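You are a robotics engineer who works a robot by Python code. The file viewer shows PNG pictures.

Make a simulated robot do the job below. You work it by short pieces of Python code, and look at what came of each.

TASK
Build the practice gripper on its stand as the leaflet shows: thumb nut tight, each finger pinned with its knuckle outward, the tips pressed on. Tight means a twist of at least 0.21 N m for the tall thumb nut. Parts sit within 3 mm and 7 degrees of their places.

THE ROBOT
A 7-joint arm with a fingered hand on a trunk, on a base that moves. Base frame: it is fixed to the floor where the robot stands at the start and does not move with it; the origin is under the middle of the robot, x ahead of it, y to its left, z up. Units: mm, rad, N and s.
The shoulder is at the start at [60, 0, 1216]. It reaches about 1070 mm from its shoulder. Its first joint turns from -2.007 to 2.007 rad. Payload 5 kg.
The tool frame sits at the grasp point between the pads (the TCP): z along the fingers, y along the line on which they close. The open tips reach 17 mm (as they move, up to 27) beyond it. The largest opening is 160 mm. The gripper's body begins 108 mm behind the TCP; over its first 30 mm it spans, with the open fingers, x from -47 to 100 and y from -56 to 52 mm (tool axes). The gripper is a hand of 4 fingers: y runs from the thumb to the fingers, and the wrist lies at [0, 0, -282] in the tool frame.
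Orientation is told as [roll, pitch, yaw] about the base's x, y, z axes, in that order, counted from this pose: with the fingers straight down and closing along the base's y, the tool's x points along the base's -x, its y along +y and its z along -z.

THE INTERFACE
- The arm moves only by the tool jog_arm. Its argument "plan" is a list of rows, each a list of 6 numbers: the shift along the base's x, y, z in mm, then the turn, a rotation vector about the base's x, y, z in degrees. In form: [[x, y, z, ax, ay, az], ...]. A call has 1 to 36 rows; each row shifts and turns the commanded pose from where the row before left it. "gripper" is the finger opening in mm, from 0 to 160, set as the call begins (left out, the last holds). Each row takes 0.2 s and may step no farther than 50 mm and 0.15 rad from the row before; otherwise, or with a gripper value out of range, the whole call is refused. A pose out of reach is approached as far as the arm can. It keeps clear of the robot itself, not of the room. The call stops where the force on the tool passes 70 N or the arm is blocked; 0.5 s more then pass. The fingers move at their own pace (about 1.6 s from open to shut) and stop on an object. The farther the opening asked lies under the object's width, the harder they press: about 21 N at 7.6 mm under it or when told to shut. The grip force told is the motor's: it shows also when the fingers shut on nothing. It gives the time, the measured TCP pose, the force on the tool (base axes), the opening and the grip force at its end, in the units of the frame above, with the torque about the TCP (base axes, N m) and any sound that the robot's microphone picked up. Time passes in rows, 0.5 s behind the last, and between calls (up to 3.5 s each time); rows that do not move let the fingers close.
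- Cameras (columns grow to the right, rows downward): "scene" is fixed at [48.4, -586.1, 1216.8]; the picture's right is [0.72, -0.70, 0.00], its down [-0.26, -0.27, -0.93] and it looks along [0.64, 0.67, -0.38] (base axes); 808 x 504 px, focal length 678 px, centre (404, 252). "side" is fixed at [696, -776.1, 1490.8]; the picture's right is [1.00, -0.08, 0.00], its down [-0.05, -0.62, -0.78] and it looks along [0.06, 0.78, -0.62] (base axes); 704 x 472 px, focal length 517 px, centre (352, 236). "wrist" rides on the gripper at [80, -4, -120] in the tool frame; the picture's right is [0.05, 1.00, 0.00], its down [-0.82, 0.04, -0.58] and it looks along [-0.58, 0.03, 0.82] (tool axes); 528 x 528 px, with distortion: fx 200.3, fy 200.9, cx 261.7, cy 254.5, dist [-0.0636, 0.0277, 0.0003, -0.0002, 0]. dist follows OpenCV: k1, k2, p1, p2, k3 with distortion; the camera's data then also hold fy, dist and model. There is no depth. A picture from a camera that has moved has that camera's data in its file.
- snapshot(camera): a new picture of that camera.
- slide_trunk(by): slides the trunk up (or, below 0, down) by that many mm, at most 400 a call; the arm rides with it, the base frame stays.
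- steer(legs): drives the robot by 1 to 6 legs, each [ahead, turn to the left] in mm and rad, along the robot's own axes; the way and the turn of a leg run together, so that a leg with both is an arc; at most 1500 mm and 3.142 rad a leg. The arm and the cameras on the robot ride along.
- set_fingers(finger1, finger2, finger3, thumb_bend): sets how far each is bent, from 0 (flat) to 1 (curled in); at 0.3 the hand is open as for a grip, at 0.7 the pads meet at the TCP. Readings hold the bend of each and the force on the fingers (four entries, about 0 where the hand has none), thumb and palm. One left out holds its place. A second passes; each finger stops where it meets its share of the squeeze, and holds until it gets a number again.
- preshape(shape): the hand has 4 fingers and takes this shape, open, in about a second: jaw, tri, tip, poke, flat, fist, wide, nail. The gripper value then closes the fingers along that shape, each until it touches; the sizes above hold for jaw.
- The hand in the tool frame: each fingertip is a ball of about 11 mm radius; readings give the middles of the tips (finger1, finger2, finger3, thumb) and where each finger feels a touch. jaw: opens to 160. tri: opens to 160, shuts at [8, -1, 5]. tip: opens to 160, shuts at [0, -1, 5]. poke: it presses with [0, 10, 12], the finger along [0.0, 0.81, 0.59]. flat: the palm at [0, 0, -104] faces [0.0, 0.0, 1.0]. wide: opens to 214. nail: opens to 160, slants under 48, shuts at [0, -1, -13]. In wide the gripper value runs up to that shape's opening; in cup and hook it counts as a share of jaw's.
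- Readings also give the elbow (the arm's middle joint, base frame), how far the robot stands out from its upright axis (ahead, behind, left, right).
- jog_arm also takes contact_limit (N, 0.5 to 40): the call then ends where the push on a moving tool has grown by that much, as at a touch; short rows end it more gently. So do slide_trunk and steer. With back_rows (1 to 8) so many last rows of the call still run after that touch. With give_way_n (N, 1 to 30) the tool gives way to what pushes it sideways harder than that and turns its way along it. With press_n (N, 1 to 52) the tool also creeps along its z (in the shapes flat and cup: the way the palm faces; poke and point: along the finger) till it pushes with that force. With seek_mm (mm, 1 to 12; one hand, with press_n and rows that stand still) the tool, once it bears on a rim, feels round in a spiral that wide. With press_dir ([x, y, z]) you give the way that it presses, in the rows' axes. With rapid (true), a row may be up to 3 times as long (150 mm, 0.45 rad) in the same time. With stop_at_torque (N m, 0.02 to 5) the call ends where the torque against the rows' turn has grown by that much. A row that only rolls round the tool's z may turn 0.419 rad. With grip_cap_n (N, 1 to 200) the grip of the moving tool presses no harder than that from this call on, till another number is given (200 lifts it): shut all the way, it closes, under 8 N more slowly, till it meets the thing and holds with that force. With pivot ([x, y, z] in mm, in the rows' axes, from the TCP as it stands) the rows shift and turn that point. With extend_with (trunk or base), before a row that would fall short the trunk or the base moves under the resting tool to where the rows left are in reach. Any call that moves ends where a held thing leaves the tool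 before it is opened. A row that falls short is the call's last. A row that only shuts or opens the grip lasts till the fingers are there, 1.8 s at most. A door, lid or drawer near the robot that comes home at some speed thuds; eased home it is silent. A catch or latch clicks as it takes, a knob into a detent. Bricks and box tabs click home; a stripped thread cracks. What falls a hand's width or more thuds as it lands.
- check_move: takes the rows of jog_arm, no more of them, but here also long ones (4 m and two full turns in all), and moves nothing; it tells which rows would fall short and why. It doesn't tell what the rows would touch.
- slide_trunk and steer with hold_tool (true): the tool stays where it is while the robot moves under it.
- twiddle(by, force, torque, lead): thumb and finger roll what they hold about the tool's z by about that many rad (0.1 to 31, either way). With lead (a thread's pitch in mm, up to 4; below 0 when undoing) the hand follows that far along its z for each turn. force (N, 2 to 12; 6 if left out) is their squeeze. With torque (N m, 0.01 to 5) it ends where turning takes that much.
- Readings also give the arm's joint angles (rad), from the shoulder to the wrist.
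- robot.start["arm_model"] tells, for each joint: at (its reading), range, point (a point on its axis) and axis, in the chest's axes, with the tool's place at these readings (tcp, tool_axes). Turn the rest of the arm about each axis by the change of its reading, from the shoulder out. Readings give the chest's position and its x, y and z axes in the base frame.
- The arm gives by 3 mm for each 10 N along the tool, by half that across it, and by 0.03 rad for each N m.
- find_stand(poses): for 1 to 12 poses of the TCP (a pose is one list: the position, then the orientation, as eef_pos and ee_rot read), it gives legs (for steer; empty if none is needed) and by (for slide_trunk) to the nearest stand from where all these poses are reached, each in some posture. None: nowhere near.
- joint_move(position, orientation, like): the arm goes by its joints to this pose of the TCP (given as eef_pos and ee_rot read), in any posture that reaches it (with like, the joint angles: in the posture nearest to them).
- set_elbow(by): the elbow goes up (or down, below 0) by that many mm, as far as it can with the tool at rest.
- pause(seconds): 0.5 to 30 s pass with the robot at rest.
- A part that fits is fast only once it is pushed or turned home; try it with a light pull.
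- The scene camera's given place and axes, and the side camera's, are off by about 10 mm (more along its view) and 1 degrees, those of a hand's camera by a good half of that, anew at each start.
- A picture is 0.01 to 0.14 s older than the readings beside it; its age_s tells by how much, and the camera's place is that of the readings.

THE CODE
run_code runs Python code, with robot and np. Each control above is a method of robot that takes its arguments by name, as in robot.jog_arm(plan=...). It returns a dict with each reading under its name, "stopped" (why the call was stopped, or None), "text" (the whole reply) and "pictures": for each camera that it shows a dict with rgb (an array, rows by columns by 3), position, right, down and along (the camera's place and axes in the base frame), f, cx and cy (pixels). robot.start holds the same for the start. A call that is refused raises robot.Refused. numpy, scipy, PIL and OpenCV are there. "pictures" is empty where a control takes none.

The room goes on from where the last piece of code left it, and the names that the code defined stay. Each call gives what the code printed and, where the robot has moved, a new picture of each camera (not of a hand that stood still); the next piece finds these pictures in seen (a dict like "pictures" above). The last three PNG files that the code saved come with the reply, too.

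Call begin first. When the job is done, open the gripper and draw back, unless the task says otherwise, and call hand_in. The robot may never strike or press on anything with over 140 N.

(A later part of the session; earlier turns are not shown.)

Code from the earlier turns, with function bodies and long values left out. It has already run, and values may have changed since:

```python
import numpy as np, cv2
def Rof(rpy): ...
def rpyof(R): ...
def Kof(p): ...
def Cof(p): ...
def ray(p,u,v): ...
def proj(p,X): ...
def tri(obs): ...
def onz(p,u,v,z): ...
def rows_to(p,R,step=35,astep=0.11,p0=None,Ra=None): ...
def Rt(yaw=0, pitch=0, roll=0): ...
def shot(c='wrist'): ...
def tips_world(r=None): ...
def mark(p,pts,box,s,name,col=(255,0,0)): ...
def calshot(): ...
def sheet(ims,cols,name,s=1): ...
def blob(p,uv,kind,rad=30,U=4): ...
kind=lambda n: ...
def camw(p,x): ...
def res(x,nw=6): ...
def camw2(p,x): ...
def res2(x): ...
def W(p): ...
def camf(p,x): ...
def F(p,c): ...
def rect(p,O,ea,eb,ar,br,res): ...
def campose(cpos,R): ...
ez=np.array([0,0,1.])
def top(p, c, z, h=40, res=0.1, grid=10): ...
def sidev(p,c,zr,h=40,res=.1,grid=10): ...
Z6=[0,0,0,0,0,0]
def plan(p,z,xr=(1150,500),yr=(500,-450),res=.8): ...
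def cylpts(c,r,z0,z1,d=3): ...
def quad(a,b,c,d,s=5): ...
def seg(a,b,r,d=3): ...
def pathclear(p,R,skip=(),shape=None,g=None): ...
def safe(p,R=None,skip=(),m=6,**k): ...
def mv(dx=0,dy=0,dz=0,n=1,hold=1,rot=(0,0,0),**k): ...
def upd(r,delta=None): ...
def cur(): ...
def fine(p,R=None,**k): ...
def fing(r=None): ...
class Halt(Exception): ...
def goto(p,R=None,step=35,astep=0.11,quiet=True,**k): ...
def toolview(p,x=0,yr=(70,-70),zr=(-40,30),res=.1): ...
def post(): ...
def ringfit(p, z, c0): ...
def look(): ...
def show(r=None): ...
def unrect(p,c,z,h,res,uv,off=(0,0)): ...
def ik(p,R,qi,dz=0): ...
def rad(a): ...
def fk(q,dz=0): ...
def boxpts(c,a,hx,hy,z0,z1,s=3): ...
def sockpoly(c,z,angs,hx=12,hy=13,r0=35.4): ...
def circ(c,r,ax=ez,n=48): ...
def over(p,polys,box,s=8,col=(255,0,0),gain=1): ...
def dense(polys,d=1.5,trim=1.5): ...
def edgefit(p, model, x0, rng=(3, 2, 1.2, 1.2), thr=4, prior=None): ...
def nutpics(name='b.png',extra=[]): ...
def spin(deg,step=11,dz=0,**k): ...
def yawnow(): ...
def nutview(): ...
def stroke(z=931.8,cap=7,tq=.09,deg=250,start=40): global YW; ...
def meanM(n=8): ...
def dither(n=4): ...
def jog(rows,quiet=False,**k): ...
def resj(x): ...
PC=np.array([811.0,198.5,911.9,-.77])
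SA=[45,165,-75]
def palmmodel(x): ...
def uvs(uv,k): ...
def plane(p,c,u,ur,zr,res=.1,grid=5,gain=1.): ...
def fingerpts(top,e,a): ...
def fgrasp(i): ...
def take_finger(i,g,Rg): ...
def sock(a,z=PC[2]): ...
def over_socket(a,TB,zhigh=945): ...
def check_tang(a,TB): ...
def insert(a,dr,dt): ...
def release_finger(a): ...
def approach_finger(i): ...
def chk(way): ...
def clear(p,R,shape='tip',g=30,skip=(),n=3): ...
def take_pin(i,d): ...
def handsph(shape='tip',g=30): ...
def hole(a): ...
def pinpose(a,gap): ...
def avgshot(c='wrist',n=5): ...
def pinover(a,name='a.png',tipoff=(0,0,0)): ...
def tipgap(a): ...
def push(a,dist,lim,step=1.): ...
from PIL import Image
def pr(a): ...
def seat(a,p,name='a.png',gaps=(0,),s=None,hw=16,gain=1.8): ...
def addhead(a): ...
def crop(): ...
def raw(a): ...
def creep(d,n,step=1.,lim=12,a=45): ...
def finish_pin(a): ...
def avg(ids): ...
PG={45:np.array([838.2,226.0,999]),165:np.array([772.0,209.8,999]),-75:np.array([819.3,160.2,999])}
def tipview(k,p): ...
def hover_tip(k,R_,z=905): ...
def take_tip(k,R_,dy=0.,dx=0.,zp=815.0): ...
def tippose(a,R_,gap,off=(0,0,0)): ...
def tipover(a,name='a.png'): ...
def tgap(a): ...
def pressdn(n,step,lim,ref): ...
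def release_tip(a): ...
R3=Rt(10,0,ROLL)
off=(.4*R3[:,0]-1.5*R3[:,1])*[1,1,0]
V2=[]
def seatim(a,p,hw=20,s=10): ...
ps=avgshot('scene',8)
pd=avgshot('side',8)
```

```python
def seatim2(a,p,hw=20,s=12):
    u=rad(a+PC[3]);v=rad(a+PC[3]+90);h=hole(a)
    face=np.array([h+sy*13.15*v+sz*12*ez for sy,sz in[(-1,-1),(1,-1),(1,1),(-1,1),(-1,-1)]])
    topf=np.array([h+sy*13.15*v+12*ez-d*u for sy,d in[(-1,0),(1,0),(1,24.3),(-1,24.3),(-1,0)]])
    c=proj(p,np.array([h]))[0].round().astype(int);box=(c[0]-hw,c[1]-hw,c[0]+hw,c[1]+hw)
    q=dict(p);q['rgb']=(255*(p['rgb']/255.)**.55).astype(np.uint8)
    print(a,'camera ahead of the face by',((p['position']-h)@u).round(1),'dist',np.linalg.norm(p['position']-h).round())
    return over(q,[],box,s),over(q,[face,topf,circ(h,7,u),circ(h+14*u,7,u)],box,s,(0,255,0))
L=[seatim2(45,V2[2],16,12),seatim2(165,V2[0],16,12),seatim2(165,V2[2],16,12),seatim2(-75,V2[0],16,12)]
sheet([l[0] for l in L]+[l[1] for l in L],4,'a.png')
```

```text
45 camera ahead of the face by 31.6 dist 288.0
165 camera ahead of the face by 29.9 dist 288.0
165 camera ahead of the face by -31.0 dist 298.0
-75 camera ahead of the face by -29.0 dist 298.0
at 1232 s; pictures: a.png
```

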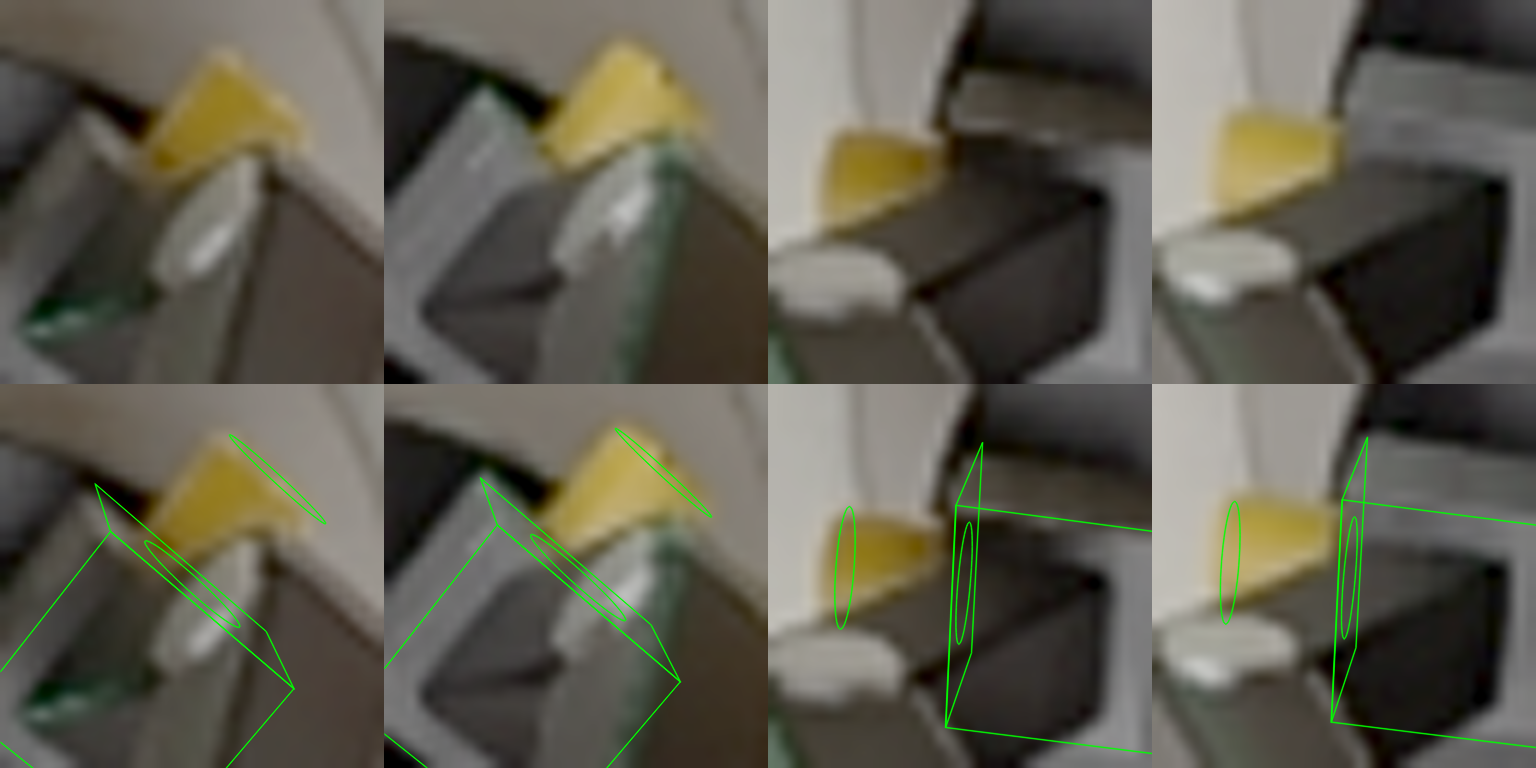

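```python
safe([790,150,1130],Rt(-60))
safe([720,-50,1120],Rt(-30),gripper=150);jog([Z6]*5,gripper=160);show()
ps=avgshot('scene');pd=avgshot('side')
s0=robot.start['pictures']
sheet([s0['scene']['rgb'][60:440,230:740],ps['rgb'][60:440,230:740]],2,'a.png',1.5)
sheet([s0['side']['rgb'][40:440,240:580],pd['rgb'][40:440,240:580]],2,'b.png',2)
```

```text
est=[ 720.4  -50.3 1119.8] pos=[721.0, -50.4, 1120.0] rpy=[ -0.1   0.2 -30.3] F=[0.23, 0.03, -0.16] M=[-0.02, 0.03, 0.01] w=159.3 ff=0.1
est=[ 720.4  -50.3 1119.8] pos=[721.0, -50.4, 1120.0] rpy=[ -0.1   0.2 -30.3] F=[0.23, 0.03, -0.16] M=[-0.02, 0.03, 0.01] w=159.3 ff=0.1
at 1237 s; pictures: scene, wrist, side, a.png, b.png
```

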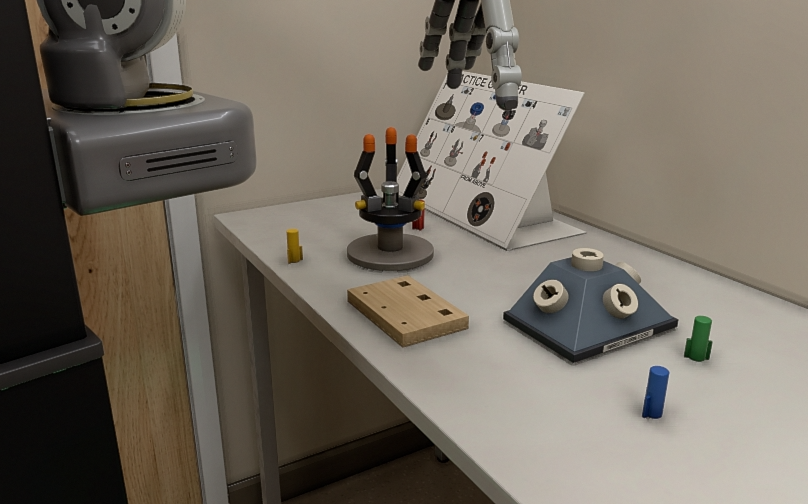

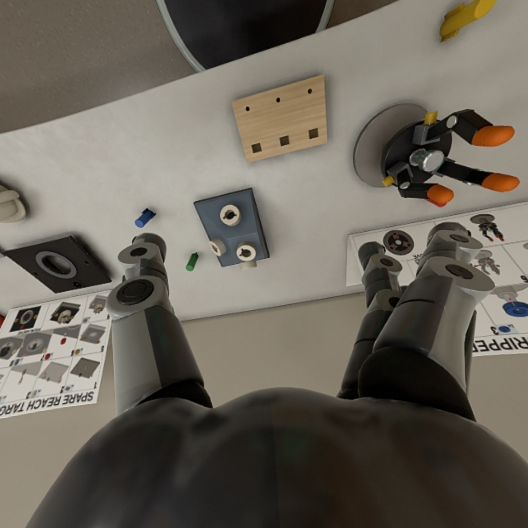

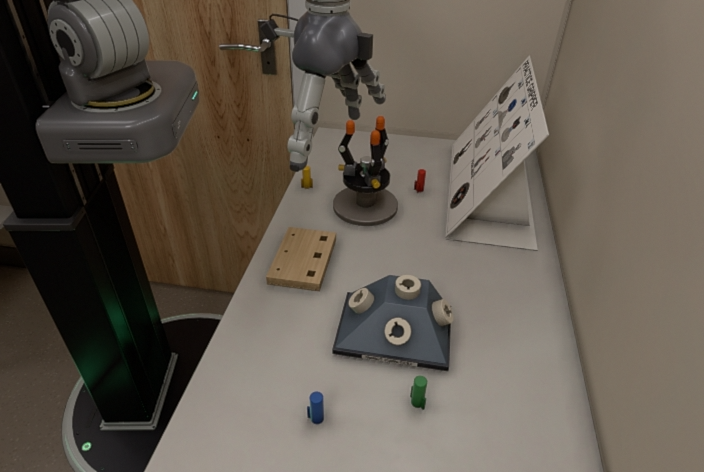

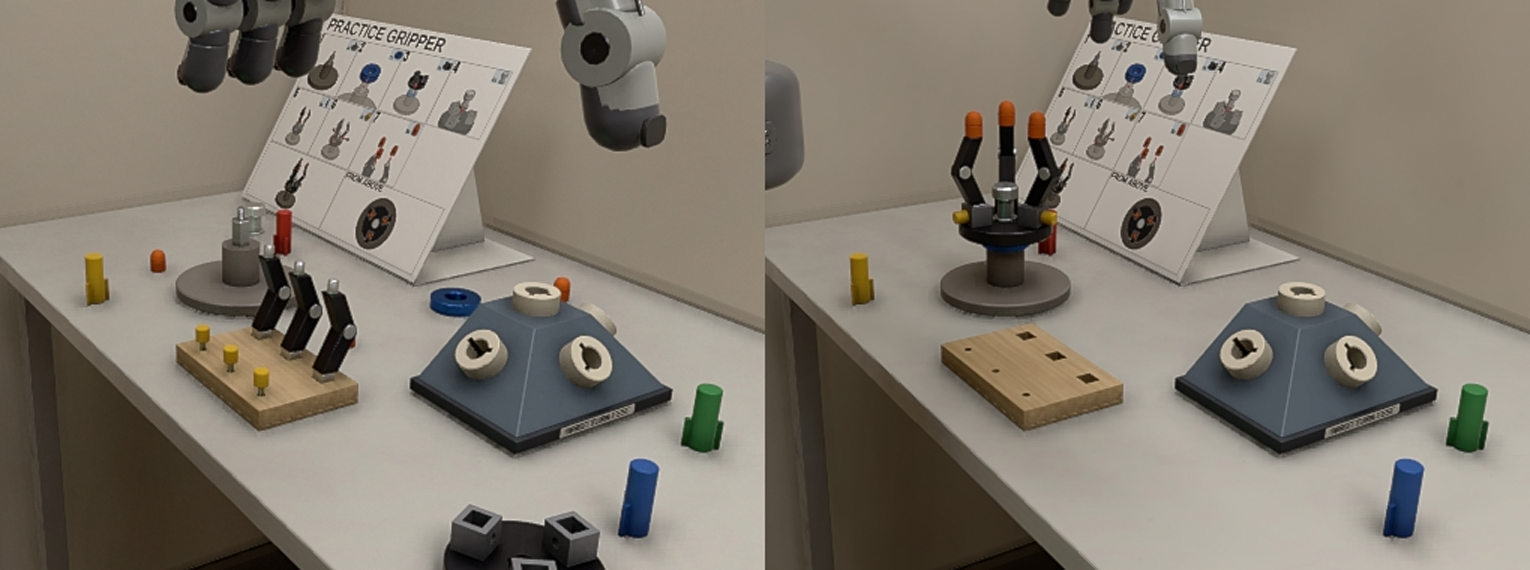

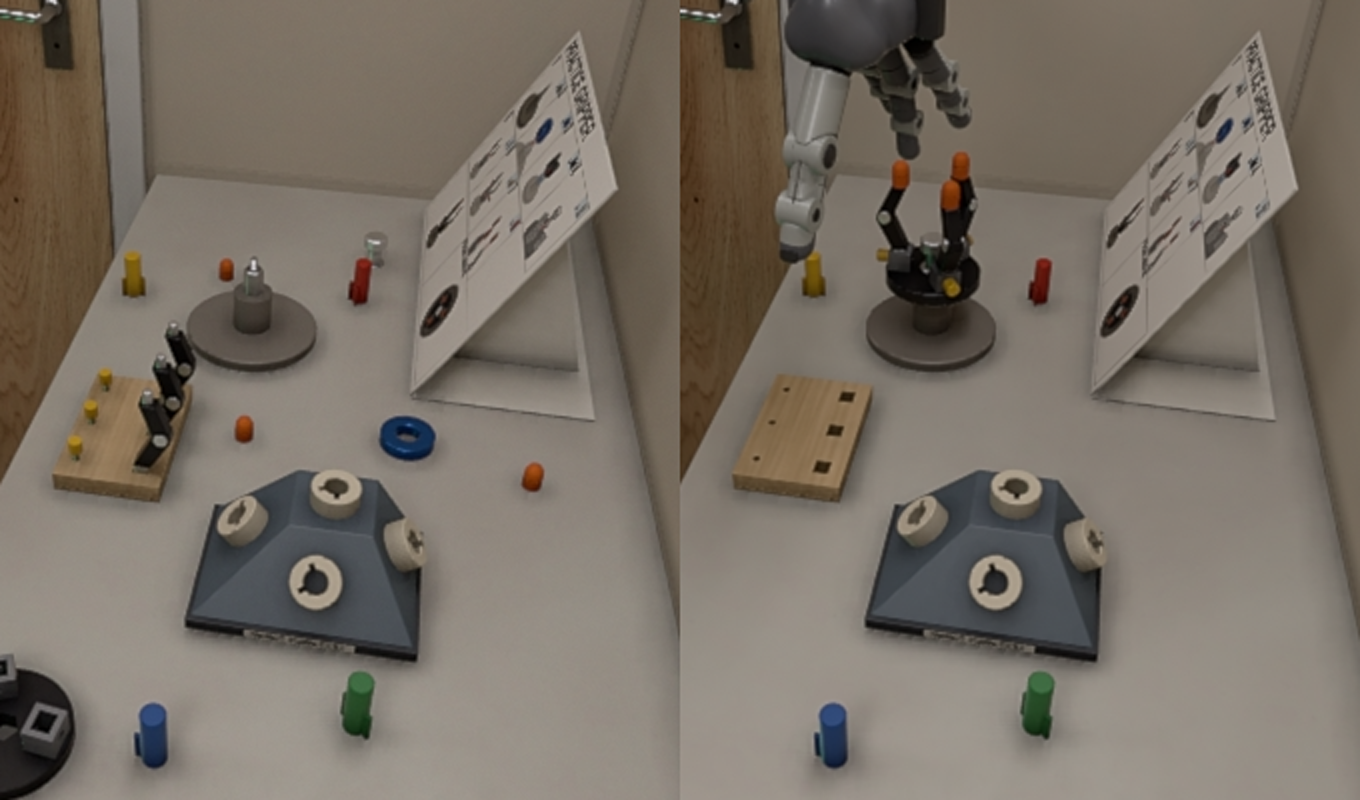

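Request:
hand_in()

```text
Handed in.
```

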